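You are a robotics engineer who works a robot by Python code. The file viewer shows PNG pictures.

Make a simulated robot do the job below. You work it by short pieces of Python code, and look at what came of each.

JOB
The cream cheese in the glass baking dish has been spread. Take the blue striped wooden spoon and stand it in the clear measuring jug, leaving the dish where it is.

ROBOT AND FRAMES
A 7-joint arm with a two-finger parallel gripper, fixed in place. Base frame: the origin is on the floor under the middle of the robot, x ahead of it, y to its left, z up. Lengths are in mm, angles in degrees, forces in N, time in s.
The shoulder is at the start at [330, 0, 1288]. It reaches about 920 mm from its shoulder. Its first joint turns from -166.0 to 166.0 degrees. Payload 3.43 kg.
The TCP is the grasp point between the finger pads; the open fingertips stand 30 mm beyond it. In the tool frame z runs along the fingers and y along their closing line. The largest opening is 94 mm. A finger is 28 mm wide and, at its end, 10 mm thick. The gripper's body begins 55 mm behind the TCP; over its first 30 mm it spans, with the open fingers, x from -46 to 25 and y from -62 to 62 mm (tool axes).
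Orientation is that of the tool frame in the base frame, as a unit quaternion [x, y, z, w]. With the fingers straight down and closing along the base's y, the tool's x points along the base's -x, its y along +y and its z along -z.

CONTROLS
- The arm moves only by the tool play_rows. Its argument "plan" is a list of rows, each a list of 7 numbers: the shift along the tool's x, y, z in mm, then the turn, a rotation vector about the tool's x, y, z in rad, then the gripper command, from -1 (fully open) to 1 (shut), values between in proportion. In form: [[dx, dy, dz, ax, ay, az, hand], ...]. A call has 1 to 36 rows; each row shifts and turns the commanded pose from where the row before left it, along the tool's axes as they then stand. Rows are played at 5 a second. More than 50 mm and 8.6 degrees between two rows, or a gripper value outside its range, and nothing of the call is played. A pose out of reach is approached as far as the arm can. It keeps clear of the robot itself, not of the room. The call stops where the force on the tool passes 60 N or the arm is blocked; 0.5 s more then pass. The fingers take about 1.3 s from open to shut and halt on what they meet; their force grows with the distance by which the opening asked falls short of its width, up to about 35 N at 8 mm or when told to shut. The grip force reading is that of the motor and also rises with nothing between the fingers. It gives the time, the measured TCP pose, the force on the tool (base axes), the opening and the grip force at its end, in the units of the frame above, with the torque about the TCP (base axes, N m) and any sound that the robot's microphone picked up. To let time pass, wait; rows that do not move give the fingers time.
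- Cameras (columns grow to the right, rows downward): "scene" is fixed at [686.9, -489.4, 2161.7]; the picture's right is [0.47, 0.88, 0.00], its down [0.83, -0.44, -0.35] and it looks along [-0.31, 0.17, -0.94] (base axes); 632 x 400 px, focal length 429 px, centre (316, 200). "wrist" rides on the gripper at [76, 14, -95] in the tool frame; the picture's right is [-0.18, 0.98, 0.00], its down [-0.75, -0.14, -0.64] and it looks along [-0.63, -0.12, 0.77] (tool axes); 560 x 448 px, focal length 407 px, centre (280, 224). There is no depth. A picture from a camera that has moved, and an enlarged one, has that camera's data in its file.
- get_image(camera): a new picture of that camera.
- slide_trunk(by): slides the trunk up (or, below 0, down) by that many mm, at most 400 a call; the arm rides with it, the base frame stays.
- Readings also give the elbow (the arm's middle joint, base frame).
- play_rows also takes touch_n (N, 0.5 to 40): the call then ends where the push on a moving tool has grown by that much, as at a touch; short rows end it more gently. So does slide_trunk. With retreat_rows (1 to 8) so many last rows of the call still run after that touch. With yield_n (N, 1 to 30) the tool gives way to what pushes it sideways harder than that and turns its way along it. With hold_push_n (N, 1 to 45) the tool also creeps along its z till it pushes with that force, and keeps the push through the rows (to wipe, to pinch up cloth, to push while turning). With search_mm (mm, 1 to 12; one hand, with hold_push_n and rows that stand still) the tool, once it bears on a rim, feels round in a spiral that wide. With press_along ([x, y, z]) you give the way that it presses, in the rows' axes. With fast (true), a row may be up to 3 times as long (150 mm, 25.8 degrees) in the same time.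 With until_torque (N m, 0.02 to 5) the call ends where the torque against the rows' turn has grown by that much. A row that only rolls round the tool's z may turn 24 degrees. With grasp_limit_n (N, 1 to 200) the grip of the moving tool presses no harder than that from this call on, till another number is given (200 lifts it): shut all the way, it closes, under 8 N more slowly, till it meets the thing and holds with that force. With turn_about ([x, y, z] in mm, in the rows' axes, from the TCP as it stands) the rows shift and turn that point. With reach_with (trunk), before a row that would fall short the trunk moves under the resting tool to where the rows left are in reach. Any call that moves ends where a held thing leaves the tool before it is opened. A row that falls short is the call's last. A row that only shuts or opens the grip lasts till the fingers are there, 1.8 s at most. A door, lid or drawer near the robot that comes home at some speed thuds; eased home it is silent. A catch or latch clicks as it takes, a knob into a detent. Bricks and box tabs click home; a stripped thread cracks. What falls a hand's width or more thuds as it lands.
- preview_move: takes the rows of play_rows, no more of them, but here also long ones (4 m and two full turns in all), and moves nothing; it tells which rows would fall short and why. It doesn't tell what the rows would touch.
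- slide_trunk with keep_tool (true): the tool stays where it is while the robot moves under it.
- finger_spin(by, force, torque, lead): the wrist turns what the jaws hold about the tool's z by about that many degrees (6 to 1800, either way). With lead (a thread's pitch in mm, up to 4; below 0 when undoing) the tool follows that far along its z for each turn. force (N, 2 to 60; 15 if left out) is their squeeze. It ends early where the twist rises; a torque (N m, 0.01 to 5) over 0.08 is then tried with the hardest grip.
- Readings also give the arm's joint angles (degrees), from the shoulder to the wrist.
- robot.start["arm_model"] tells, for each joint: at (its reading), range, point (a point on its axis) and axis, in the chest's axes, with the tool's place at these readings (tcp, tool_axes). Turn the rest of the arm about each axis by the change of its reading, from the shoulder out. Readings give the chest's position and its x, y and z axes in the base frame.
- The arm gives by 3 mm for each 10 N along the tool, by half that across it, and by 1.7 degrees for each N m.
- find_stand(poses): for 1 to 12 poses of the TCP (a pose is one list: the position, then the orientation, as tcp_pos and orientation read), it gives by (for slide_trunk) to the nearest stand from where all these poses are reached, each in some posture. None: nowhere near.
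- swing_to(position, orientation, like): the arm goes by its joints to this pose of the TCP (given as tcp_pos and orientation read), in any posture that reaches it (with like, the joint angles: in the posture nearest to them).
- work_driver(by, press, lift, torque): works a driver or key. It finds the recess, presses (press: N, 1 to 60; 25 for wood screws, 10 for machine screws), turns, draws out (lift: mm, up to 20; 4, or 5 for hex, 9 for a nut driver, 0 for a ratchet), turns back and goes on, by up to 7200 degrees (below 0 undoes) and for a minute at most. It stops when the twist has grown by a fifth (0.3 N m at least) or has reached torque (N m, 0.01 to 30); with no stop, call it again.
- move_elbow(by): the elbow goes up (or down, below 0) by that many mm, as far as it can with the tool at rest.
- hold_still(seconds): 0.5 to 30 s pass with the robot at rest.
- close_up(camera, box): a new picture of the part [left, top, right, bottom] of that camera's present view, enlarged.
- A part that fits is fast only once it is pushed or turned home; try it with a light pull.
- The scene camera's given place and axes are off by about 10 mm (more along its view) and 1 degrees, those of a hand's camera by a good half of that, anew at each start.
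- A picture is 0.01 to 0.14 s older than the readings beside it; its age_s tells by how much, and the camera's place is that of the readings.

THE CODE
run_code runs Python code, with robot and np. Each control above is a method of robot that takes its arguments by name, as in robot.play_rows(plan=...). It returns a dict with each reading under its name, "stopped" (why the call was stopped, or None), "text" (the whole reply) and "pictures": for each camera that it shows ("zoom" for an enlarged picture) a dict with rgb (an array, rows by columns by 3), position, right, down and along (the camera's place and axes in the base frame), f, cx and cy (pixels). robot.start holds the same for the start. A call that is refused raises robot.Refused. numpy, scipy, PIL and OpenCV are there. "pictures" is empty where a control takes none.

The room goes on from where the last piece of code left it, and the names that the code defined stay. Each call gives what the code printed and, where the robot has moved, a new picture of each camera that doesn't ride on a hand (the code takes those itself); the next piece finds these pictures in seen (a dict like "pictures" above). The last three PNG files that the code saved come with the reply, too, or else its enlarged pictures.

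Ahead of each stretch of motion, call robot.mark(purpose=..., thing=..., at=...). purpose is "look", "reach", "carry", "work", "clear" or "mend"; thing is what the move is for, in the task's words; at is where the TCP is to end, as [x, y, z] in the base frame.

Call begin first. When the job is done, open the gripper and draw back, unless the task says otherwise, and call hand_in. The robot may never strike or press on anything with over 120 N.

Request:
begin()

```text
The code runs in /workdir/runs/start0.
time_s: 0.0
tcp_pos: [8.3, -328.1, 1395.4]
orientation: [-0.001, 1.0, 0.0, 0.0]
ft_force: [-0.4, 0.2, 0.1]
ft_torque: [-0.01, -0.03, -0.03]
gripper_width: 94.1
grip_force: 0.1
joint angles: [83.6, 120.2, 64.9, 99.1, 54.7, 106.4, -14.8]
elbow: [330.4, -314.9, 1488.5]
trunk travel left (down, up): [-483.0, 127.0]
chest position: [330.6, -0.3, 1288.2]
chest axes: [[1.0, -0.0002, 0.0], [0.0002, 1.0, 0.0001], [0.0, -0.0001, 1.0]]
at 0 s; pictures: scene
```

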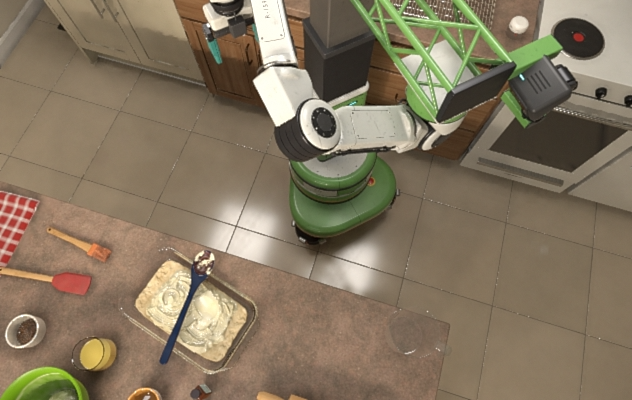

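```python
print(robot.start.keys())
print(robot.start['text'])
print(robot.start['arm_model'])
from PIL import Image
r=robot.close_up(camera="scene", box=[110,230,270,390])
z=r['pictures']['zoom']; print({k:v for k,v in z.items() if k!='rgb'}, z['rgb'].shape)
Z1=z
r=robot.close_up(camera="scene", box=[360,280,470,390])
Z2=r['pictures']['zoom']
r=robot.get_image(camera="wrist")
W0=r['pictures']['wrist']
print({k:v for k,v in W0.items() if k!='rgb'})
Image.fromarray(Z1['rgb']).save('z1.png');Image.fromarray(Z2['rgb']).save('z2.png');Image.fromarray(W0['rgb']).save('w0.png')
```

```text
dict_keys(['stopped', 'text', 'time_s', 'tcp_pos', 'orientation', 'ft_force', 'ft_torque', 'gripper_width', 'grip_force', 'joint angles', 'elbow', 'trunk travel left (down, up)', 'chest position', 'chest axes', 'pictures', 'arm_model'])
time_s: 0.0
tcp_pos: [8.3, -328.1, 1395.4]
orientation: [-0.001, 1.0, 0.0, 0.0]
ft_force: [-0.4, 0.2, 0.1]
ft_torque: [-0.01, -0.03, -0.03]
gripper_width: 94.1
grip_force: 0.1
joint angles: [83.6, 120.2, 64.9, 99.1, 54.7, 106.4, -14.8]
elbow: [330.4, -314.9, 1488.5]
trunk travel left (down, up): [-483.0, 127.0]
chest position: [330.6, -0.3, 1288.2]
chest axes: [[1.0, -0.0002, 0.0], [0.0002, 1.0, 0.0001], [0.0, -0.0001, 1.0]]
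{'at': [83.59, 120.19, 64.94, 99.12, 54.69, 106.36, -14.8], 'range': [[-164.0, 164.0], [-66.0, 124.0], [-147.0, 147.0], [2.0, 147.0], [-164.0, 164.0], [-115.0, 115.0], [-172.0, 172.0]], 'point': [[-0.1, 0.1, 100.2], [0.0, 0.1, 0.2], [10.7, -95.5, 56.2], [1.1, -314.4, 200.6], [-98.5, -319.7, 251.0], [-322.6, -327.3, 314.0], [-322.6, -327.3, 244.0]], 'axis': [[0.0, -0.0001, -1.0], [-0.9937, -0.1117, 0.0], [0.0965, -0.8589, 0.503], [-0.3699, -0.5001, -0.783], [-0.9276, 0.2453, 0.2816], [-0.2556, -0.9668, 0.0001], [0.0, -0.0001, -1.0]], 'slides': [False, False, False, False, False, False, False], 'tcp': [-322.6, -327.3, 109.0], 'tool_axes': [[-1.0, 0.0002, 0.0], [0.0002, 1.0, -0.0001], [0.0, -0.0001, -1.0]]}
{'position': array([ 686.9, -489.4, 2161.7]), 'right': array([0.4699, 0.8827, 0.    ]), 'down': array([ 0.8258, -0.4397, -0.3531]), 'along': array([-0.3117,  0.1659, -0.9356]), 'f': 1071.4, 'cx': 631.0, 'cy': -75.0, 'age_s': 0.098} (400, 632, 3)
{'position': array([ -69. , -314.6, 1491.7]), 'right': array([0.1832, 0.983 , 0.0014]), 'down': array([ 0.7543, -0.1414,  0.6411]), 'along': array([ 0.6304, -0.1164, -0.7675]), 'f': 407.1, 'cx': 280.0, 'cy': 224.0, 'age_s': 0.112}
at 0 s; pictures: z1.png, z2.png, w0.png
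```

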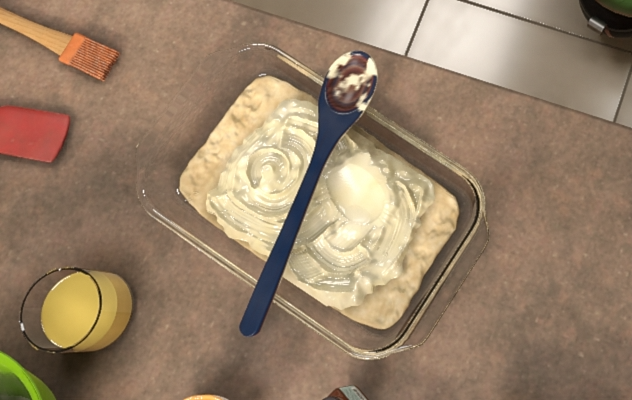

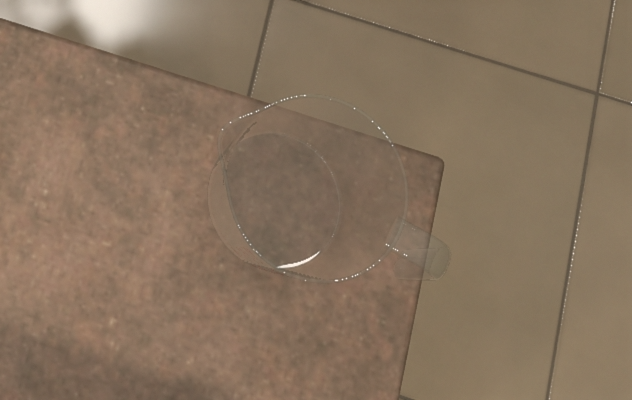

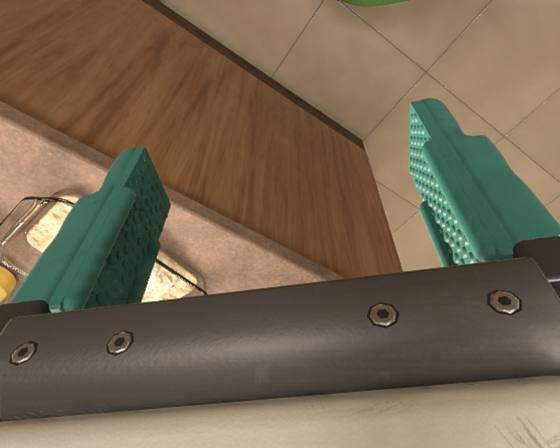

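```python
from scipy.spatial.transform import Rotation as Rot
S=robot.start['pictures']['scene']
def ray(c,u,v):
    d=np.array(c['along'])+np.array(c['right'])*(u-c['cx'])/c['f']+np.array(c['down'])*(v-c['cy'])/c['f']
    return d/np.linalg.norm(d)
def onz(c,u,v,z):
    d=ray(c,u,v);p=np.array(c['position'],float);return p+d*(z-p[2])/d[2]
def proj(c,P):
    q=np.array(P,float)-np.array(c['position'])
    zz=q@np.array(c['along'])
    return np.stack([c['cx']+c['f']*(q@np.array(c['right']))/zz, c['cy']+c['f']*(q@np.array(c['down']))/zz],-1)
def tri(obs):
    A=np.zeros((3,3));b=np.zeros(3)
    for c,u,v in obs:
        d=ray(c,u,v);M=np.eye(3)-np.outer(d,d);A+=M;b+=M@np.array(c['position'])
    P=np.linalg.solve(A,b)
    return P,[np.linalg.norm(np.cross(P-np.array(c['position']),ray(c,u,v))) for c,u,v in obs]
np.set_printoptions(precision=1,suppress=True)
for z in (850,900,950,1000):
    print(z,'tip',onz(Z1,362,52,z),'end',onz(Z1,248,335,z),'jug base',onz(Z2,275,200,z),'rim',onz(Z2,315,188,z),'corner',onz(Z2,444,158,z),'edge',onz(S,40,196,z))
r=robot.close_up(camera="wrist", box=[0,140,240,332]);W0z=r['pictures']['zoom'];Image.fromarray(W0z['rgb']).save('a.png')
r=robot.close_up(camera="scene", box=[165,240,245,310]);Z3=r['pictures']['zoom'];Image.fromarray(Z3['rgb']).save('b.png')
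Image.fromarray(S['rgb']).resize((1580,1000),Image.LANCZOS).save('c.png')
```

```text
850 tip [ 241.7 -634.1  850. ] end [ 486.4 -878.9  850. ] jug base [ 742.8 -228.7  850. ] rim [ 750.1 -195.3  850. ] corner [779.6 -90.2 850. ] edge [ -188.2 -1050.    850. ]
900 tip [ 258.6 -628.6  900. ] end [ 494. -864.  900.] jug base [ 740.7 -238.6  900. ] rim [ 747.7 -206.5  900. ] corner [ 776.1 -105.5  900. ] edge [ -154.9 -1028.6   900. ]
950 tip [ 275.6 -623.1  950. ] end [ 501.7 -849.2  950. ] jug base [ 738.5 -248.5  950. ] rim [ 745.3 -217.7  950. ] corner [ 772.5 -120.7  950. ] edge [ -121.5 -1007.2   950. ]
1000 tip [ 292.6 -617.6 1000. ] end [ 509.3 -834.3 1000. ] jug base [ 736.4 -258.5 1000. ] rim [ 742.9 -228.9 1000. ] corner [ 769.  -135.9 1000. ] edge [ -88.1 -985.8 1000. ]
at 0 s; pictures: a.png, b.png, c.png
```

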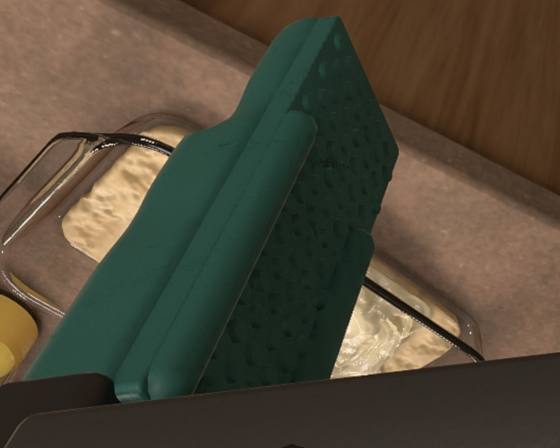

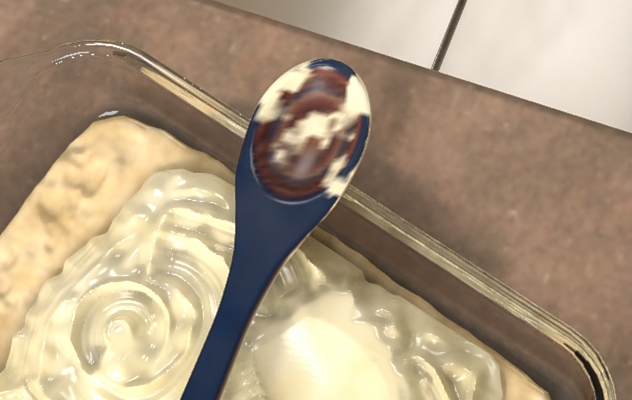

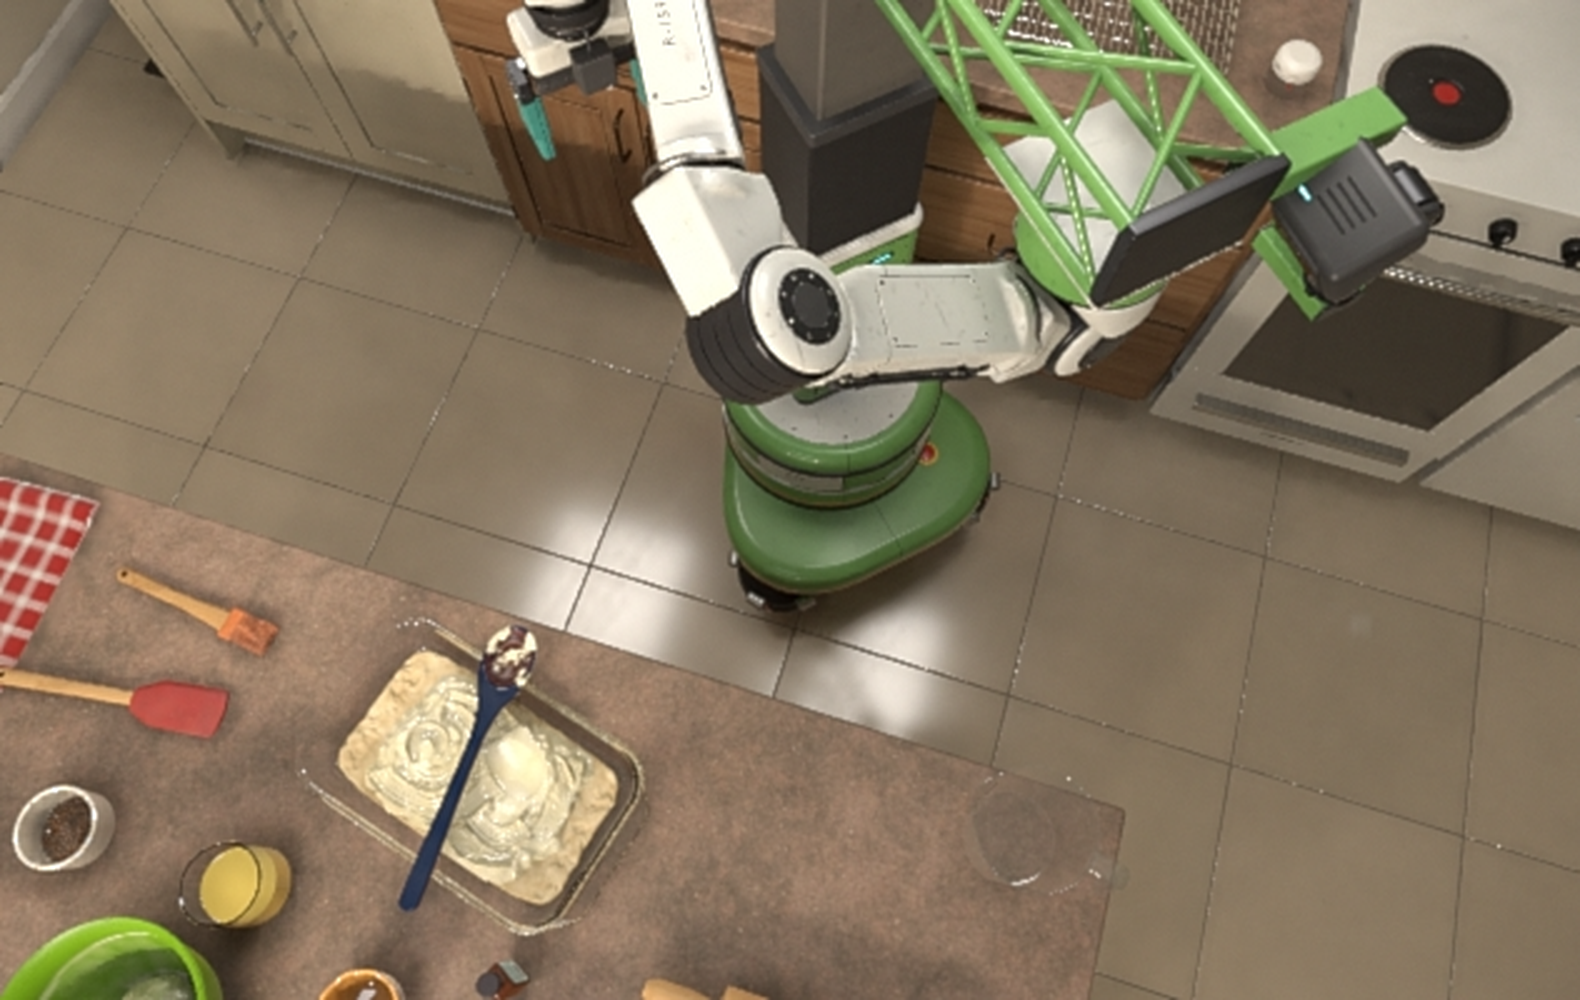

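```python
for z in (800,850,880,900,920,950):
    a=onz(Z1,235,2,z);b=onz(Z2,440,156,z);d=(b-a)/np.linalg.norm(b-a);n=np.array([-d[1],d[0],0])
    print(z,[round(float((onz(W0,u,v,z)-a)@n),1) for u,v in ((0,102),(100,155),(335,280))],d*100)
print(tri([(Z1,388,328),(W0z,64,228)]),tri([(Z1,263,76),(W0z,458,335)]),tri([(Z1,458,205),(W0z,160,126)]))
r=robot.close_up(camera="scene", box=[375,297,460,367]);Z4=r['pictures']['zoom']
im=Z4['rgb'].astype(float);m=im.mean((0,1));im=np.clip((im-m)*3+128,0,255).astype(np.uint8)
Image.fromarray(im).resize((1264,800),Image.LANCZOS).save('a.png')
r=robot.close_up(camera="scene", box=[140,300,220,370]);Z5=r['pictures']['zoom'];Image.fromarray(Z5['rgb']).save('b.png')
```

```text
800 [-100.4, -104.2, -118.3] [71.4 70.1  0. ]
850 [-54.0, -57.5, -70.6] [71.4 70.1  0. ]
880 [-26.1, -29.5, -41.9] [71.4 70.1  0. ]
900 [-7.6, -10.9, -22.9] [71.4 70.1  0. ]
920 [11.0, 7.8, -3.8] [71.4 70.1  0. ]
950 [38.9, 35.8, 24.8] [71.4 70.1  0. ]
(array([ 465.8, -829.6,  848.2]), [np.float64(127.13067918195067), np.float64(127.13067918195054)]) (array([ 334.8, -607.7, 1111.3]), [np.float64(94.45834793436869), np.float64(94.45834793436883)]) (array([ 382.1, -700. ,  839.9]), [np.float64(123.29831743036281), np.float64(123.29831743036281)])
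at 0 s; pictures: a.png, b.png
```

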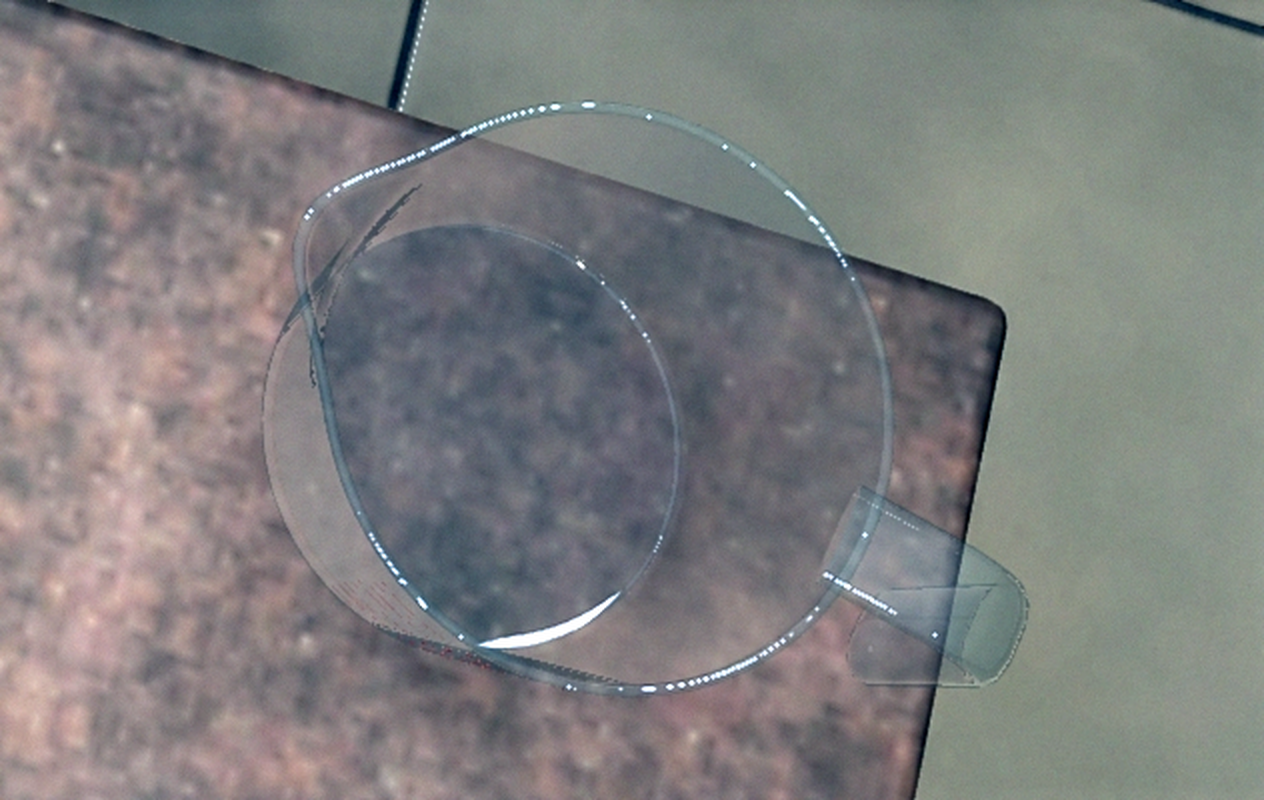

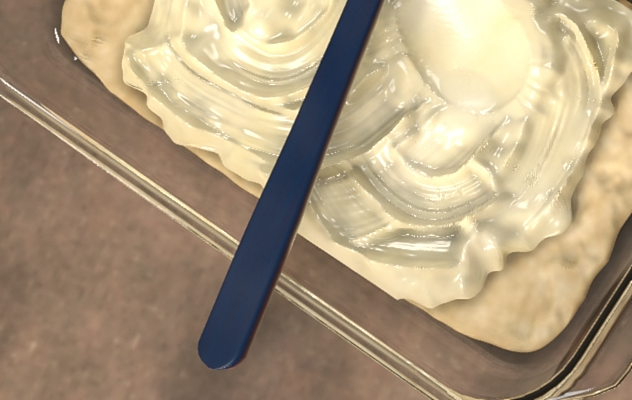

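```python
def circ(P):
    P=np.array(P)[:,:2];A=np.c_[2*P,np.ones(len(P))];s=np.linalg.lstsq(A,(P**2).sum(1),rcond=None)[0]
    r=np.sqrt(s[2]+s[:2]@s[:2]);return s[:2],r,np.std(np.linalg.norm(P-s[:2],axis=1))
base=np.array([(263,420),(290,545),(375,625),(480,650),(560,638),(620,595),(660,545),(680,440),(648,340),(580,262),(480,225),(380,243),(285,335)])/2
rim=np.array([(588,105),(650,113),(725,143),(790,195),(843,260),(880,350),(888,440),(865,537),(810,620),(735,668),(650,690),(570,685),(462,637),(400,578),(360,513),(333,430)])/2
for z in (900,912,925): print(z,circ([onz(Z4,u,v,z) for u,v in base]))
for z in (1020,1040,1060,1080,1100,1120): print(z,circ([onz(Z4,u,v,z) for u,v in rim]), onz(Z4,152,106,z),onz(Z4,510,320,z))
for z in (950,970,990):
    a=onz(Z3,330,60,z);b=onz(Z5,217,370,z);print(z,a,b,np.linalg.norm(a-b), 'w',np.linalg.norm(onz(Z5,215,300,z)-onz(Z5,262,318,z)),np.linalg.norm(onz(Z5,347,3,z)-onz(Z5,378,14,z)),'bowl',np.linalg.norm(onz(Z3,252,120,z)-onz(Z3,360,160,z)))
    print('rims',onz(Z5,255,270,z),onz(Z3,295,160,z))
print('glass',onz(Z1,60,310,1010),onz(Z1,95,305,912),'bottle',onz(S,196,393,990))
print(tri([(Z1,388,328),(W0z,64,228)]),tri([(Z1,180,185),(W0z,64,228)]),tri([(Z1,263,76),(W0z,160,126)]),tri([(Z1,458,205),(W0z,458,330)]))
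```

```text
900 (array([ 740.5, -239.8]), np.float64(50.79422804889706), np.float64(0.7533977280797847))
912 (array([ 740. , -242.1]), np.float64(50.311125301343836), np.float64(0.7462321794256425))
925 (array([ 739.5, -244.7]), np.float64(49.7877639915015), np.float64(0.7384695017169705))
1020 (array([ 741.9, -231.6]), np.float64(62.53863696434784), np.float64(0.21594905612674864)) [ 676.7 -270.9 1020. ] [ 828.5 -179.8 1020. ]
1040 (array([ 741. , -236.1]), np.float64(61.44310158790983), np.float64(0.2121661174191063)) [ 676.9 -274.7 1040. ] [ 826.  -185.2 1040. ]
1060 (array([ 740. , -240.6]), np.float64(60.347566211460844), np.float64(0.2083831787114366)) [ 677.1 -278.5 1060. ] [ 823.5 -190.6 1060. ]
1080 (array([ 739.1, -245.1]), np.float64(59.252030835021884), np.float64(0.2046002400037892)) [ 677.2 -282.4 1080. ] [ 821.  -196.1 1080. ]
1100 (array([ 738.1, -249.7]), np.float64(58.156495458576515), np.float64(0.2008173012961105)) [ 677.4 -286.2 1100. ] [ 818.5 -201.5 1100. ]
1120 (array([ 737.1, -254.2]), np.float64(57.06096008213456), np.float64(0.1970343625884492)) [ 677.6 -290.  1120. ] [ 816.1 -206.9 1120. ]
950 [ 273.5 -625.2  950. ] [ 503.3 -850.1  950. ] 321.53977034968693 w 24.18063236602673 16.457091558399302 bowl 59.476352509270995
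rims [ 470.5 -818.7  950. ] [ 312.5 -660.6  950. ]
970 [ 280.3 -622.9  970. ] [ 506.3 -844.1  970. ] 316.2325198693752 w 23.78151323809043 16.185455154035203 bowl 58.49465155178536
rims [ 474.  -813.3  970. ] [ 318.7 -657.7  970. ]
990 [ 287.1 -620.7  990. ] [ 509.3 -838.2  990. ] 310.9252693890635 w 23.382394110153967 15.913818749671112 bowl 57.51295059429961
rims [ 477.6 -807.9  990. ] [ 324.9 -654.9  990. ]
glass [ 399.2 -990.8 1010. ] [ 387.8 -997.9  912. ] bottle [ 610.5 -788.3  990. ]
(array([ 465.8, -829.6,  848.2]), [np.float64(127.13067918195067), np.float64(127.13067918195054)]) (array([ 323.9, -854.4,  948.3]), [np.float64(6.877751832409115), np.float64(6.877751832408985)]) (array([ 250. , -731. ,  947.3]), [np.float64(4.526474842871036), np.float64(4.5264748428710115)]) (array([ 487. , -590.9,  951.9]), [np.float64(6.557117633895574), np.float64(6.5571176338956345)])
at 0 s; pictures: none, as the robot has not moved
```

```python
r=robot.close_up(camera="scene", box=[185,0,295,72]);G0=r['pictures']['zoom'];Image.fromarray(G0['rgb']).resize((1264,800),Image.LANCZOS).save('a.png')
AM=robot.start['arm_model']
q0=np.array(AM['at']);PT=np.array(AM['point']);AX=np.array(AM['axis']);AX/=np.linalg.norm(AX,axis=1)[:,None];RG=np.array(AM['range'])
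CH=np.array(robot.start['chest position'])
def fk(q,chest=CH,pts=False):
    R=np.eye(3);t=np.zeros(3);J=[]
    for i in range(7):
        J.append(R@PT[i]+t+chest)
        Ri=Rot.from_rotvec(AX[i]*np.radians(q[i]-q0[i])).as_matrix()
        t=R@(PT[i]-Ri@PT[i])+t;R=R@Ri
    p=R@np.array(AM['tcp'])+t+chest;Rt=R@np.array(AM['tool_axes']).T
    return (p,Rt,np.array(J)) if pts else (p,Rt)
for e in (2,5,10,15,20,25,30,40):
    q=q0.copy();q[3]=e;print(e,np.linalg.norm(fk(q,pts=True)[2][5]-CH))
tip=np.array([283,-622,980.]);end=np.array([508,-841,980.]);h=(end-tip)/np.linalg.norm(end-tip);up=np.array([0,0,1.])
def Rg(a,b,h=h):
    x=h;z=-up-(-up@h)*h;z/=np.linalg.norm(z);y=np.cross(z,x)
    R=np.c_[x,y,z]
    return R@Rot.from_euler('X',-b,degrees=True).as_matrix()@Rot.from_euler('Y',a,degrees=True).as_matrix()
print(Rg(30,10)*100)
def pose(p,R): return [float(v) for v in p]+[float(v) for v in Rot.from_matrix(R).as_quat()]
for s,a,b in ((240,35,0),(240,32,0),(240,28,5),(240,24,10),(240,20,10),(240,20,15)):
    R=Rg(a,b);p=tip+s*h-18*R[:,2]
    print(s,a,b,p,np.linalg.norm((p-205*R[:,2]-CH)[:2]),robot.find_stand(poses=[pose(p,R)])['text'])
```

```text
2 705.2148214932882
5 708.0685936396508
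10 711.7509055752752
15 714.0848112060328
20 715.0658046739096
25 714.6919923105306
30 712.9640956904526
40 705.4620010019215
[[ 68.1 -68.7  25.3]
 [-54.2 -70.6 -45.7]
 [ 49.2  17.4 -85.3]]
240 35 0 [ 447.6 -782.2  994.7] 700.6477589386393 by: None
240 32 0 [ 448.1 -782.7  995.3] 707.7878787705841 by: None
240 28 5 [ 449.9 -782.5  995.8] 706.4454795819768 by: None
240 24 10 [ 451.7 -782.2  996.2] 705.5089277083747 by: None
240 20 10 [ 452.6 -783.   996.7] 716.1669956825879 by: None
240 20 15 [ 453.6 -782.   996.3] 705.2835732108866 by: None
at 0 s; pictures: scene, a.png
```

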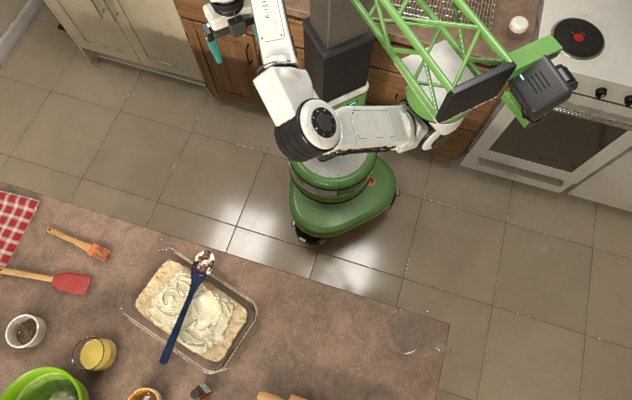

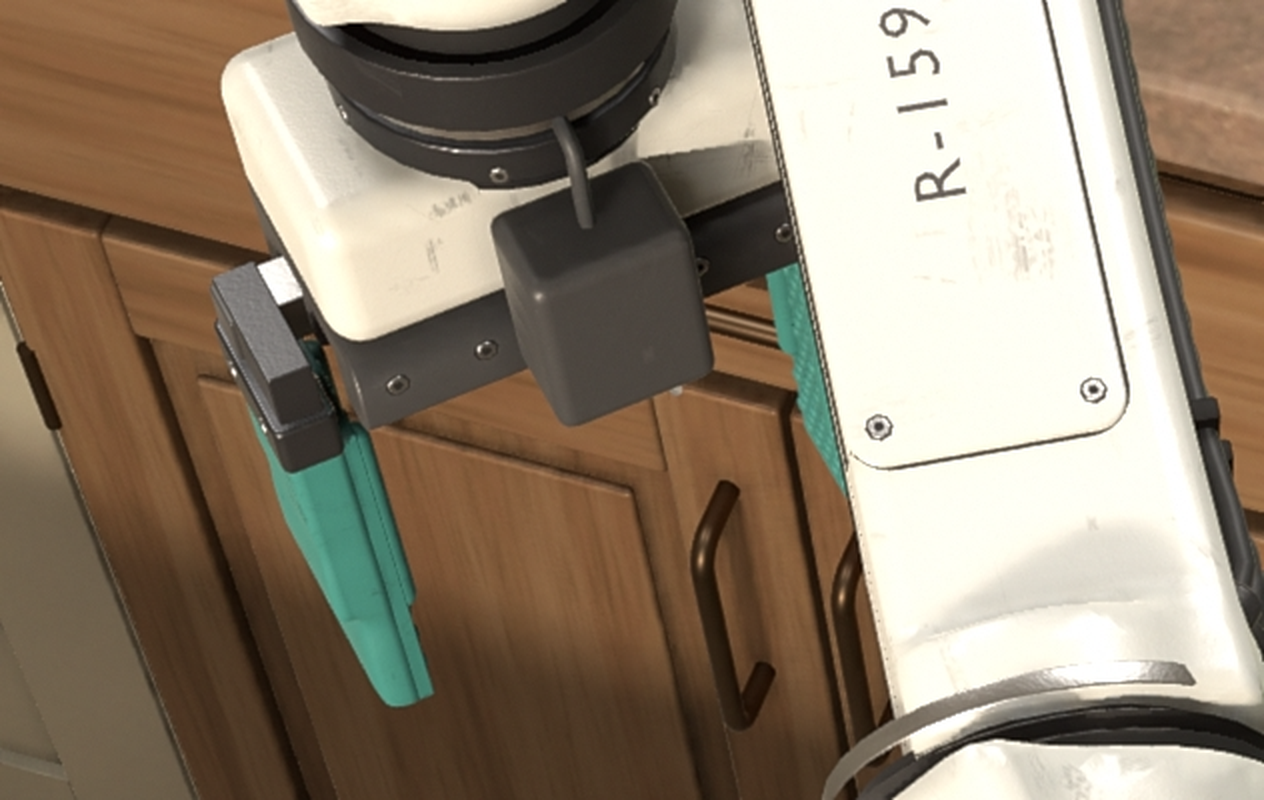

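```python
import time
t0=time.time()
for s,a,b in ((240,38,0),(240,42,0),(240,46,0),(240,50,0),(240,60,0),(200,30,0),(200,35,0),(200,40,0),(160,20,0),(160,30,0),(120,10,0),(120,20,0)):
    R=Rg(a,b);p=tip+s*h-18*R[:,2]
    print(s,a,b,p,np.linalg.norm((p-205*R[:,2]-CH)[:2]),(p-205*R[:,2]-CH)[2],robot.find_stand(poses=[pose(p,R)])['text'],time.time()-t0)
```

```text
240 38 0 [ 447.  -781.7  994.2] 693.8245224650203 -132.47360194570115 by: None 0.05767393112182617
240 42 0 [ 446.4 -781.   993.4] 685.242987430782 -142.4787039185412 by: None 0.11369466781616211
240 46 0 [ 445.7 -780.4  992.5] 677.2767815804772 -153.2911833876435 by: -100.0 0.1685011386871338
240 50 0 [ 445.1 -779.8  991.6] 669.9495665671113 -164.85836303990186 by: -100.0 0.22449851036071777
240 60 0 [ 443.8 -778.5  989. ] 654.5455850563603 -196.70000000000005 by: -200.0 0.28209686279296875
200 30 0 [ 419.9 -755.2  995.6] 683.6107017799923 -115.07633495607024 by: None 0.331331729888916
200 35 0 [ 418.9 -754.3  994.7] 671.9958654668421 -125.52909412355484 by: -100.0 0.3762965202331543
200 40 0 [ 418.  -753.4  993.8] 661.2555447403653 -137.372089184468 by: -100.0 0.4259920120239258
160 20 0 [ 393.2 -729.3  996.9] 680.2133319688844 -98.64854556474256 by: -100.0 0.47623682022094727
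160 30 0 [ 391.2 -727.3  995.6] 655.6539857748319 -115.07633495607024 by: -100.0 0.5278570652008057
120 10 0 [ 366.8 -703.5  997.7] 678.4727939232514 -88.58787107827766 by: -100.0 0.5810887813568115
120 20 0 [ 364.6 -701.4  996.9] 652.4035360261558 -98.64854556474256 by: -100.0 0.6344692707061768
at 0 s; pictures: scene
```

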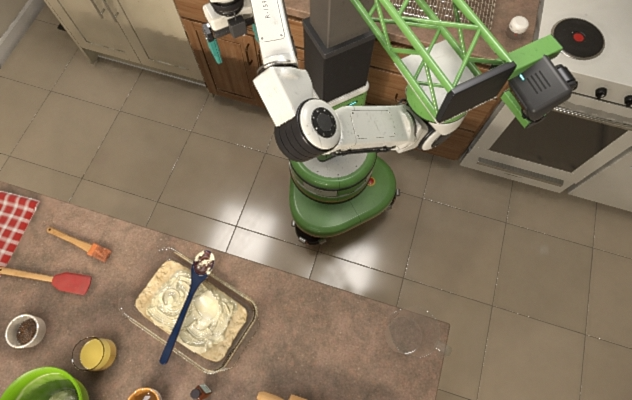

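```python
def row(p0,R0,p1,R1,g):
    return [float(v) for v in np.r_[R0.T@(p1-p0),Rot.from_matrix(R0.T@R1).as_rotvec(),g]]
P0=np.array(robot.start['tcp_pos']);R0=Rot.from_quat(robot.start['orientation']).as_matrix()
for s,a,b,dz in ((240,46,0,150),(240,40,0,135),(240,35,0,125),(240,32,0,120),(240,28,0,110),(240,35,0,0)):
    R=Rg(a,b);p=tip+s*h-18*R[:,2]+dz*up
    r=robot.preview_move(plan=[row(P0,R0,p,R,-1)])
    print(s,a,b,p,np.linalg.norm((p-205*R[:,2]-CH)),r['text'],'\n')
print(r.keys())
```

```text
240 46 0 [ 445.7 -780.4 1142.5] 677.2847781813058 every row is in reach 

240 40 0 [ 446.7 -781.3 1128.8] 689.4625688359582 every row is in reach 

240 35 0 [ 447.6 -782.2 1119.7] 700.6479587113126 every row is in reach 

240 32 0 [ 448.1 -782.7 1115.3] 707.7884698532457 every row is in reach 

240 28 0 [ 448.9 -783.5 1105.9] 717.7760123795102 every row is in reach 

240 35 0 [ 447.6 -782.2  994.7] 711.8039305716272 every row is in reach 

dict_keys(['stopped', 'text', 'every row is in reach', 'pictures'])
at 0 s; pictures: scene
```

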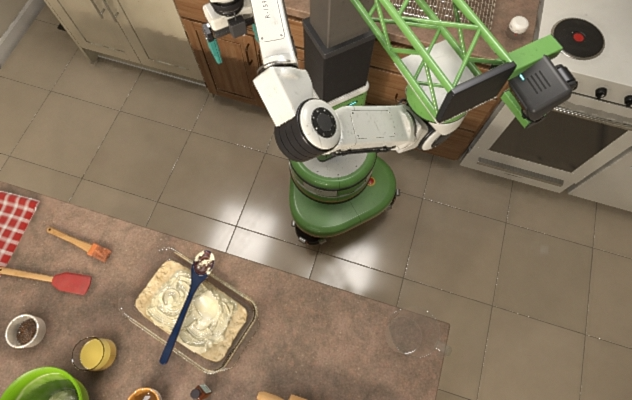

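```python
from scipy.spatial.transform import Slerp, RotationSpline
from scipy.interpolate import CubicSpline
LOG=[]
def st(r):
    global P,R_,LAST
    P=np.array(r['tcp_pos']);R_=Rot.from_quat(r['orientation']).as_matrix();LAST=r
def path(wps,g0,g1,mm=42,deg=7.8,ramp=3,nmin=3):
    ps=np.array([w[0] for w in wps]);Rs=Rot.from_matrix(np.array([w[1] for w in wps]))
    c=[0]
    for i in range(1,len(ps)):
        c.append(c[-1]+max(np.linalg.norm(ps[i]-ps[i-1])/mm,np.degrees((Rs[i-1].inv()*Rs[i]).magnitude())/deg,1e-3))
    c=np.array(c);sp=CubicSpline(c,ps,bc_type='natural');sr=Slerp(c,Rs)
    n=max(nmin,int(np.ceil(c[-1])))
    while True:
        w=np.array([min(1,(i+1)/(ramp+1),(n-i)/(ramp+1)) for i in range(n)]);u=np.r_[0,np.cumsum(w)]/w.sum();u[-1]=1
        t=np.clip(u*c[-1],0,c[-1]);pp=sp(t);RR=sr(t).as_matrix()
        rows=[row(pp[i],RR[i],pp[i+1],RR[i+1],g0+(g1-g0)*min(1,u[i+1]*1.4)) for i in range(n)]
        A=np.array(rows)
        if np.linalg.norm(A[:,:3],axis=1).max()<=mm and np.degrees(np.linalg.norm(A[:,3:6],axis=1).max())<=deg: return rows,pp,RR
        n+=1
RGp=Rg(32,7);PG=tip+243*h-18*RGp[:,2]
W1=PG-50*h+190*up
print(W1,np.linalg.norm(PG-205*RGp[:,2]-CH+100*up))
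rows,pp,RR=path([(P0,R0),(W1+100*up,RGp)],-1,-1)
pv=robot.preview_move(plan=rows)['text'];print(len(rows),pv)
if 'every row is in reach' in pv:
    robot.mark(purpose="reach",thing="blue striped wooden spoon",at=[float(v) for v in PG])
    r=robot.slide_trunk(by=-100);st(r);print(r['text'])
    rows,pp,RR=path([(P,R_),(W1,RGp)],-1,-1)
    pv=robot.preview_move(plan=rows)['text'];print(len(rows),pv)
    if 'every row is in reach' in pv:
        r=robot.play_rows(plan=rows);st(r);print(r['text'])
        V1=robot.get_image(camera="wrist")['pictures']['wrist'];T1=(P.copy(),R_.copy())
        Image.fromarray(V1['rgb']).resize((1120,896),Image.LANCZOS).save('v1.png')
```

```text
[ 415.8 -748.6 1185.2] 694.9720163603149
21 every row is in reach
time_s: 1.7
tcp_pos: [8.2, -328.4, 1297.4]
orientation: [-0.001, 1.0, 0.0, 0.0]
ft_force: [0.6, 0.4, 0.9]
ft_torque: [0.02, -0.03, 0.01]
gripper_width: 94.1
grip_force: 0.1
joint angles: [83.6, 120.3, 65.0, 99.0, 54.7, 106.4, -14.7]
elbow: [332.5, -313.1, 1388.4]
trunk travel left (down, up): [-383.0, 227.0]
chest position: [329.5, 0.2, 1188.3]
chest axes: [[1.0, 0.0, 0.0], [0.0, 1.0, 0.0001], [0.0, -0.0001, 1.0]]
21 every row is in reach
time_s: 6.3
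tcp_pos: [415.8, -749.8, 1183.4]
orientation: [0.895, -0.346, 0.232, 0.157]
ft_force: [-0.3, 0.2, 0.3]
ft_torque: [0.0, 0.02, 0.04]
gripper_width: 94.1
grip_force: 0.1
joint angles: [63.5, 105.1, 92.2, 59.9, 105.9, 83.5, -81.8]
elbow: [455.9, -337.1, 1283.4]
joints allow a turn about the tool's z of: [250.0, -90.0]
trunk travel left (down, up): [-383.0, 227.0]
chest position: [329.6, 0.1, 1187.8]
chest axes: [[1.0, 0.0, -0.0001], [0.0, 1.0, 0.0002], [0.0001, -0.0002, 1.0]]
at 6 s; pictures: scene, v1.png
```

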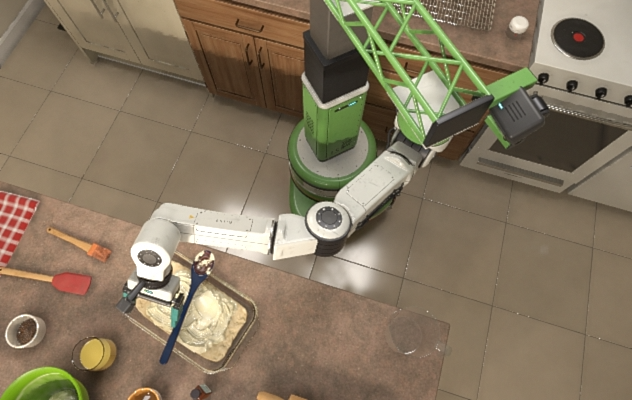

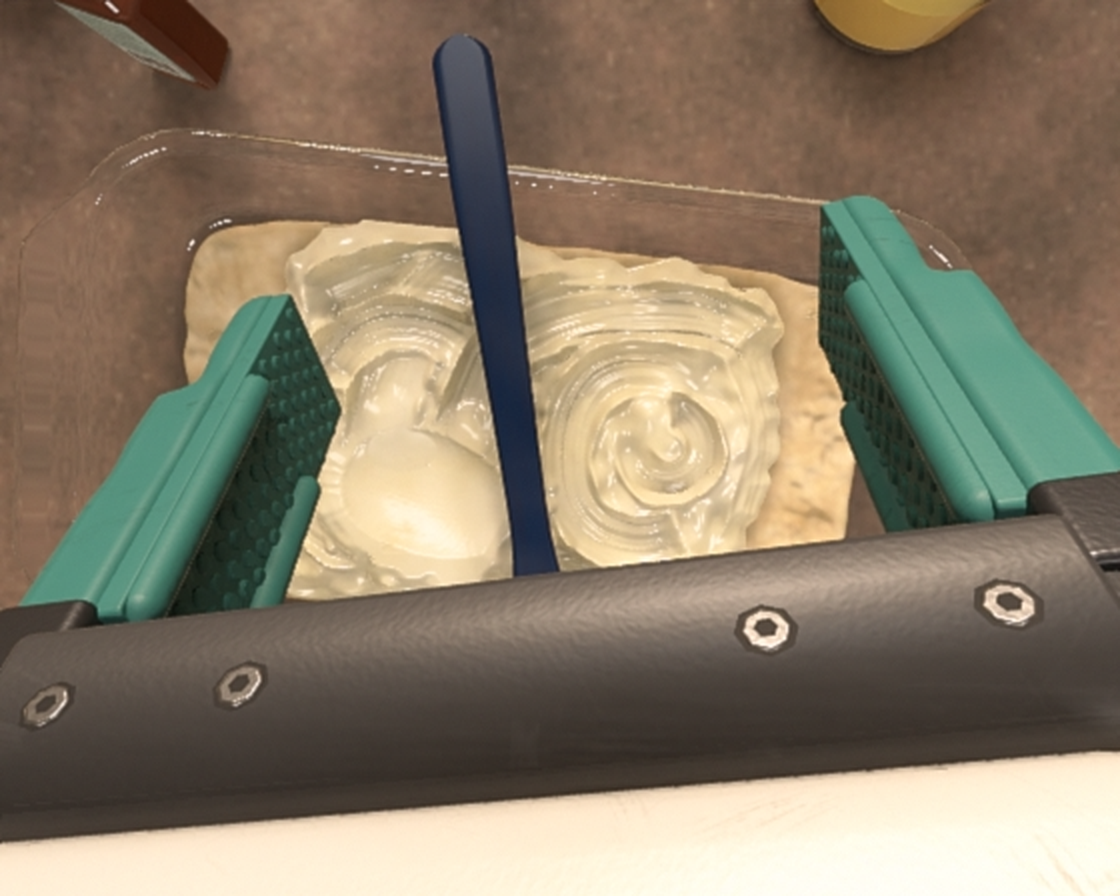

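```python
S1=seen['scene']
print('end',tri([(Z5,217,370),(V1,463/2,35/2)]))
print('cream corner',tri([(Z5,124,68),(V1,762/2,288/2)]),tri([(Z5,400,298),(V1,361/2,220/2)]))
for nm,pt in (('L+',(9,-47,30)),('L-',(-9,-47,30)),('R+',(9,47,30)),('R-',(-9,47,30))):
    print(nm,2*proj(V1,P+R_@np.array(pt)))
for u,v,y in ((289,295,-47),(340,410,-47),(821,207,47),(819,340,47)):
    d=R_.T@ray(V1,u/2,v/2);o=R_.T@(V1['position']-P);print(o,o+d*(y-o[1])/d[1],o+d*(30-o[2])/d[2])
r=robot.close_up(camera="scene", box=[105,230,215,340]);G1=r['pictures']['zoom'];Image.fromarray(G1['rgb']).resize((1264,800),Image.LANCZOS).save('a.png')
for nm,pt in (('L+',(9,-47,30)),('L-',(-9,-47,30)),('Lo+',(9,-57,30)),('Lo-',(-9,-57,30)),('R+',(9,47,30)),('R-',(-9,47,30))):
    print(nm,2*proj(G1,P+R_@np.array(pt)),2*proj(G0,P0+R0@np.array(pt)))
r=robot.close_up(camera="wrist", box=[130,0,400,216]);V1z=r['pictures']['zoom'];Image.fromarray(V1z['rgb']).resize((1120,896),Image.LANCZOS).save('b.png')
r=robot.close_up(camera="scene", box=[150,310,260,400]);Z6=r['pictures']['zoom'];Image.fromarray(Z6['rgb']).resize((1264,800),Image.LANCZOS).save('c.png')
```

```text
end (array([ 512. , -829.4, 1009.6]), [np.float64(2.834793093725788), np.float64(2.8347930937257475)])
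cream corner (array([ 383.3, -811.7, 1053.3]), [np.float64(0.8370925856909995), np.float64(0.8370925856914309)]) (array([ 515.5, -756.9,  969.9]), [np.float64(2.477536801573596), np.float64(2.4775368015731902)])
L+ [299.  333.7]
L- [335.4 412.7]
R+ [839.8 242.9]
R- [836.6 335. ]
[ 76.6  12.9 -94.1] [ 15.3 -47.   32.8] [ 16.6 -45.7  30. ]
[ 76.6  12.9 -94.1] [-10.2 -47.   32.3] [ -8.6 -45.9  30. ]
[ 76.6  12.9 -94.1] [ 9.7 47.  42.6] [15.8 43.9 30. ]
[ 76.6  12.9 -94.1] [-18.   47.   42.2] [-9.5 43.9 30. ]
L+ [732.6 676. ] [394.9 582.7]
L- [757.5 629.3] [430.2 646. ]
Lo+ [763.4 685.6] [350.1 601.4]
Lo- [787.9 638.7] [385.2 664.9]
R+ [442.5 585.9] [809.  409.8]
R- [471.6 540.3] [846.2 471. ]
at 6 s; pictures: a.png, b.png, c.png
```

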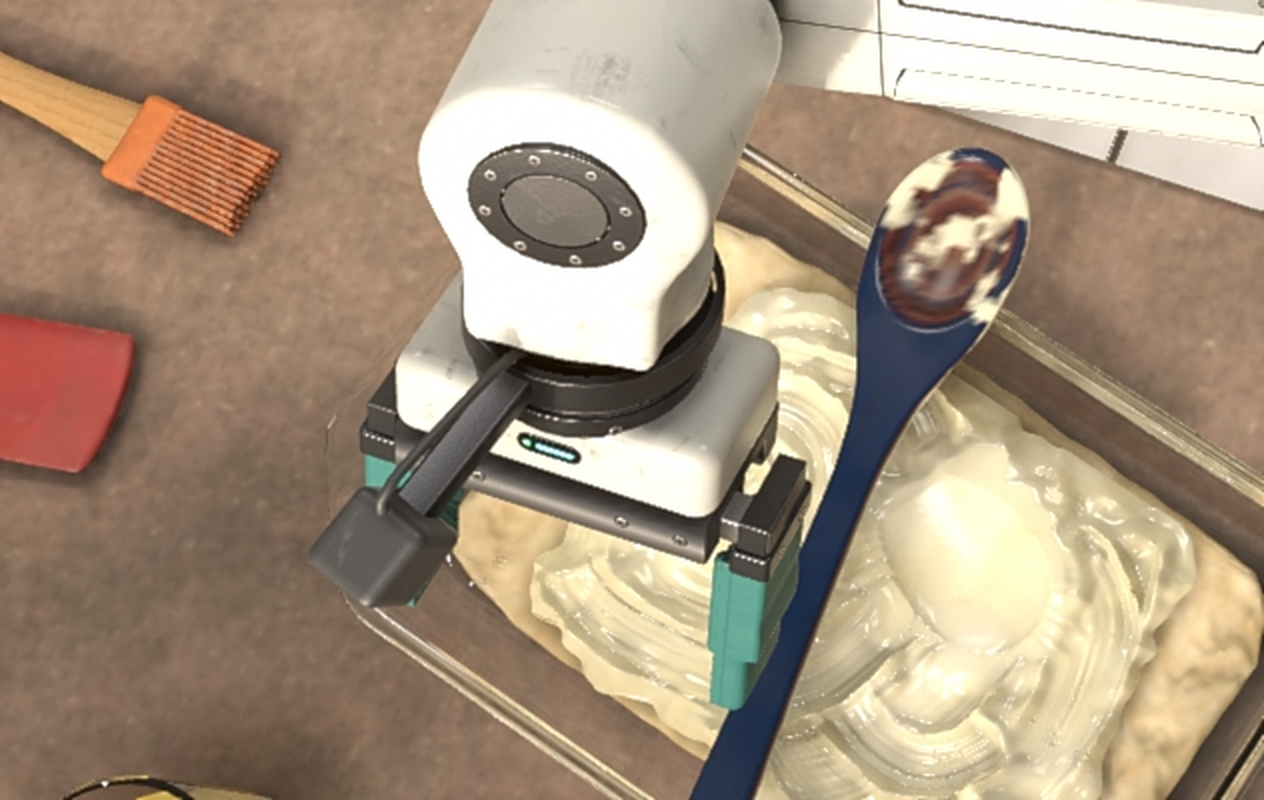

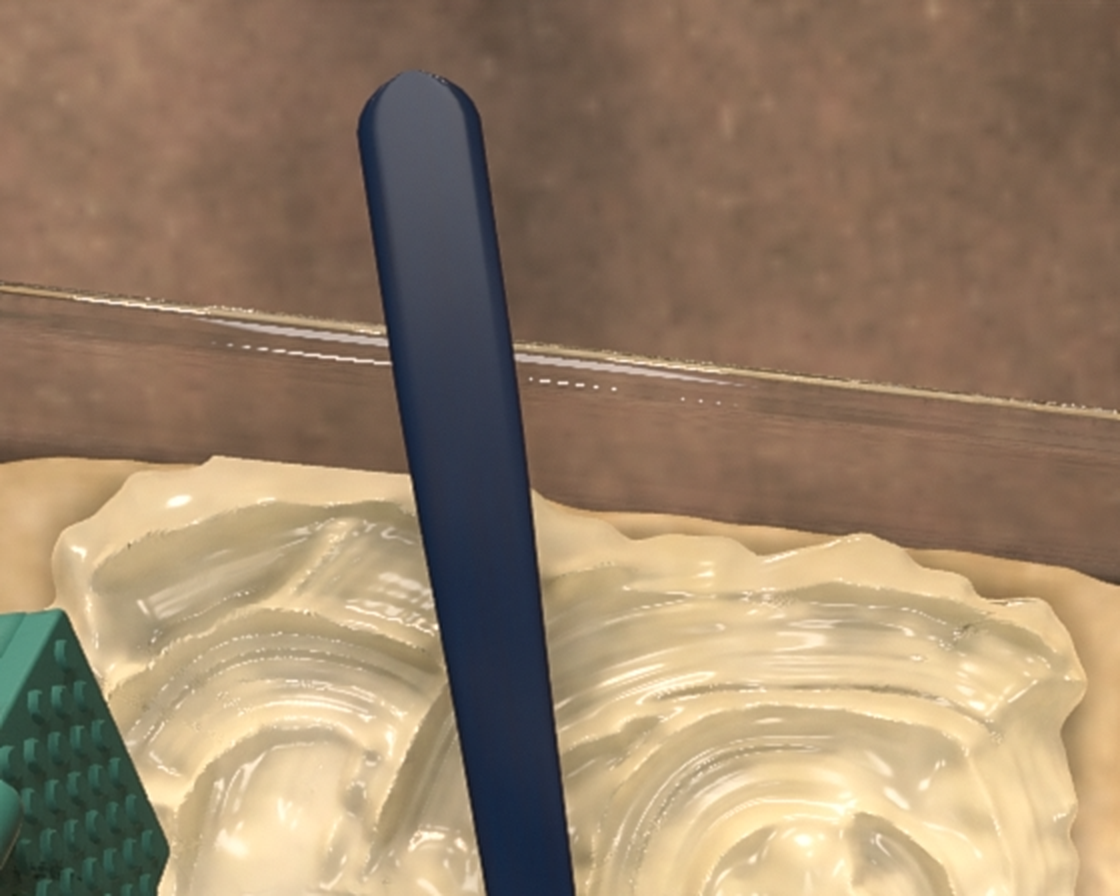

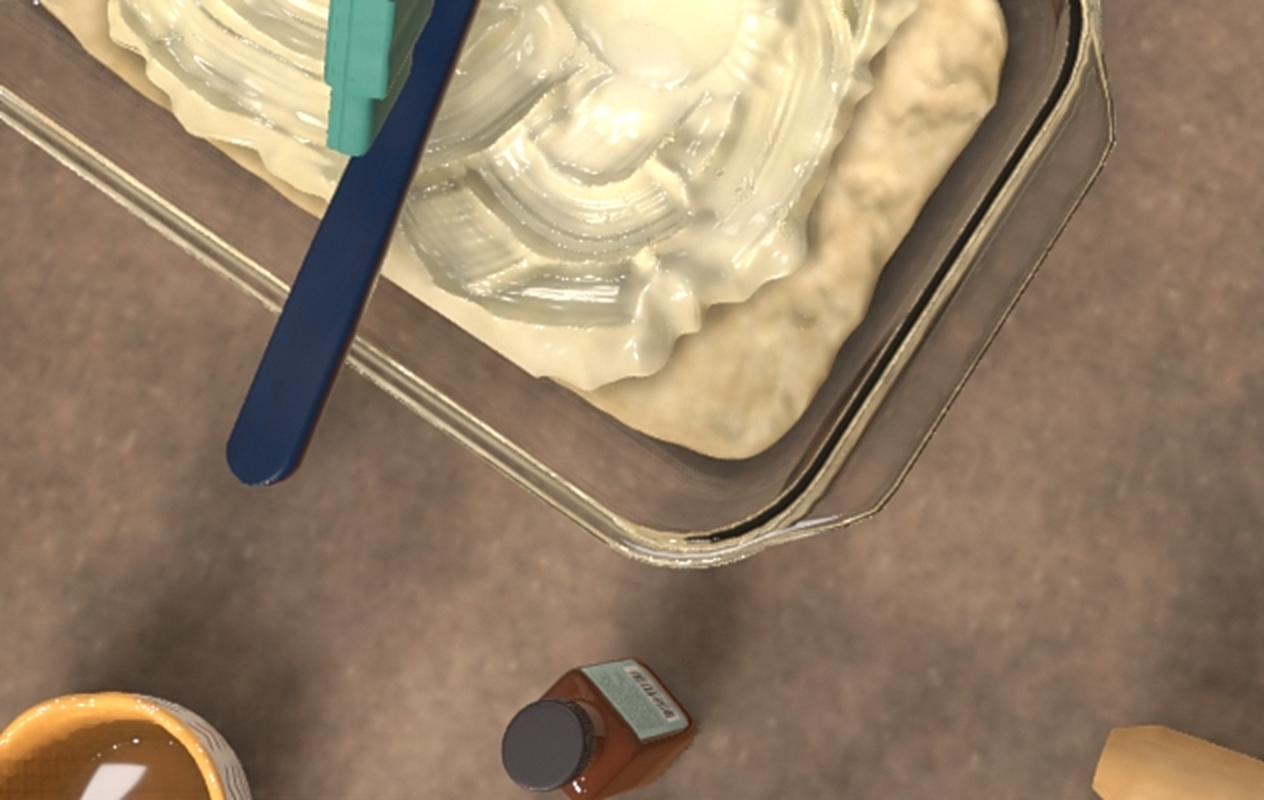

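```python
from scipy.optimize import least_squares
T0=(P0,R0)
def adj(c,x,T=None):
    c=dict(c)
    if T is None: dp=x[:3];dr=np.radians(x[3:6])
    else: dp=T[1]@x[6:9];dr=T[1]@np.radians(x[9:12])
    M=Rot.from_rotvec(dr).as_matrix()
    c['position']=np.array(c['position'])+dp
    for k in ('right','down','along'): c[k]=M@np.array(c[k])
    return c
def toolpt(n,x):
    w,sx,sz,y1,y2=x[12:17]
    return np.array({'L+':(w,-47,30),'L-':(-w,-47,30),'R+':(w,47,30),'R-':(-w,47,30),
      'a':(sx,-y1,sz),'b':(sx,-y2,sz),'c':(sx,y2,sz),'d':(sx,y1,sz),
      'A':(-sx,-y1,sz),'B':(-sx,-y2,sz),'C':(-sx,y2,sz),'D':(-sx,y1,sz)}[n])
# (camera, camera's tool pose or None, tool pose, name, u, v) in 2x pixels
TOBS=[(V1,T1,T1,n,u,v) for n,u,v in (('L+',289,295),('L-',340,410),('R+',821,207),('R-',819,340),('a',47,705),('b',241,685),('c',766,628),('d',1010,604))]
TOBS+=[(G1,None,T1,n,u,v) for n,u,v in (('L+',711,700),('a',680,540),('b',622,521),('c',477,476))]
TOBS+=[(G0,None,T0,n,u,v) for n,u,v in (('L-',433,693),('A',397,383),('B',486,349),('C',700,266),('D',784,231))]
POBS={'end':[(Z6,None,253,485),(V1z,T1,414,70)],
 'cream1':[(Z6,None,537,377),(V1z,T1,214,457)],
 'cream2':[(Z6,None,591,391),(V1z,T1,132,475)],
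 'cream3':[(Z6,None,190,134),(V1z,T1,866,534)],
 'cream4':[(G1,None,533,612),(V1z,T1,1042,600)],
 'cream5':[(G1,None,533,567),(V1z,T1,1085,682)],
 'bottle':[(Z6,None,638,657),(V1,T1,212,88)],
 'dishh':[(Z6,None,877,514),(V1,T1,22,243)]}
def BA():
    names=list(POBS)
    x0=np.r_[np.zeros(12),12.5,22,-65,48,27,np.concatenate([tri([(c,u/2,v/2) for c,T,u,v in POBS[n]])[0] for n in names])]
    def res(x):
        r=list(x[:3]/np.array([8,8,14]))+list(x[3:6]/0.8)+list(x[6:9]/5)+list(x[9:12]/0.5)
        def e(c,T,X,u,v,s): 
            return list((proj(adj(c,x,T),X)-np.array([u,v])/2)/c['f']/s)
        for c,T,TT,n,u,v in TOBS: r+=e(c,T,TT[0]+TT[1]@toolpt(n,x),u,v,0.001 if T is None else 0.003)
        for i,n in enumerate(names):
            for c,T,u,v in POBS[n]: r+=e(c,T,x[17+3*i:20+3*i],u,v,0.0007 if T is None else 0.002)
        return np.array(r)
    s=least_squares(res,x0,loss='soft_l1');sd=np.sqrt(np.diag(np.linalg.inv(s.jac.T@s.jac)))
    print('cam',np.round(s.x[:17],2).tolist(),'\nsd',np.round(sd[:17],2).tolist(),'\nres',s.fun)
    out={}
    for i,n in enumerate(names): print(n,s.x[17+3*i:20+3*i],sd[17+3*i:20+3*i]);out[n]=s.x[17+3*i:20+3*i]
    return s.x[:17],out
X,PTS=BA()
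```

```text
cam [6.98, 2.7, -2.86, 0.28, 0.59, 0.41, -0.72, 2.8, -6.17, 0.5, 0.27, -0.08, 13.19, 23.18, -60.96, 39.42, 21.61] 
sd [6.41, 5.17, 3.43, 0.25, 0.39, 0.18, 0.86, 0.41, 0.79, 0.15, 0.34, 0.18, 0.27, 0.76, 0.84, 0.46, 0.28] 
res [ 0.9  0.3 -0.2  0.3  0.7  0.5 -0.1  0.6 -1.2  1.   0.5 -0.2  0.1  0.4
  0.3  0.2 -0.  -0.3 -0.2 -0.3  0.1  0.2 -0.2 -0.1  0.1  0.4  0.  -0.4
 -0.8  0.1  0.3  0.3 -0.   0.3  0.6 -0.   1.2 -1.5  0.2  0.4 -0.   0.2
 -0.7 -0.1 -0.3  0.1 -0.5  0.2 -0.2  0.3  0.1 -0.1  0.  -0.1  0.  -0.1
  0.  -0.1  0.2 -0.2  0.  -0.2 -0.3  0.6 -0.   0.5  0.1 -0.3 -0.1 -0.3
 -0.1  0.1 -0.   0.2  0.3 -0.6  0.  -0.6]
end [ 510.6 -823.5 1016.1] [1.3 1.1 3.3]
cream1 [ 513.6 -752.7  968.2] [1.4 1.  4. ]
cream2 [ 524.5 -740.2  967.7] [1.5 1.  3.7]
cream3 [ 403.  -816.8  977.9] [1.3 2.2 9.4]
cream4 [ 371.  -823.2  997.5] [ 2.8  3.5 14.5]
cream5 [ 357.  -815.6 1003.6] [ 3.5  3.4 15.3]
bottle [ 597.  -758.2  955.8] [1.9 1.  3.2]
dishh [ 597.4 -672.7 1005.1] [1.5 0.8 2.3]
at 6 s; pictures: none, as the robot has not moved
```

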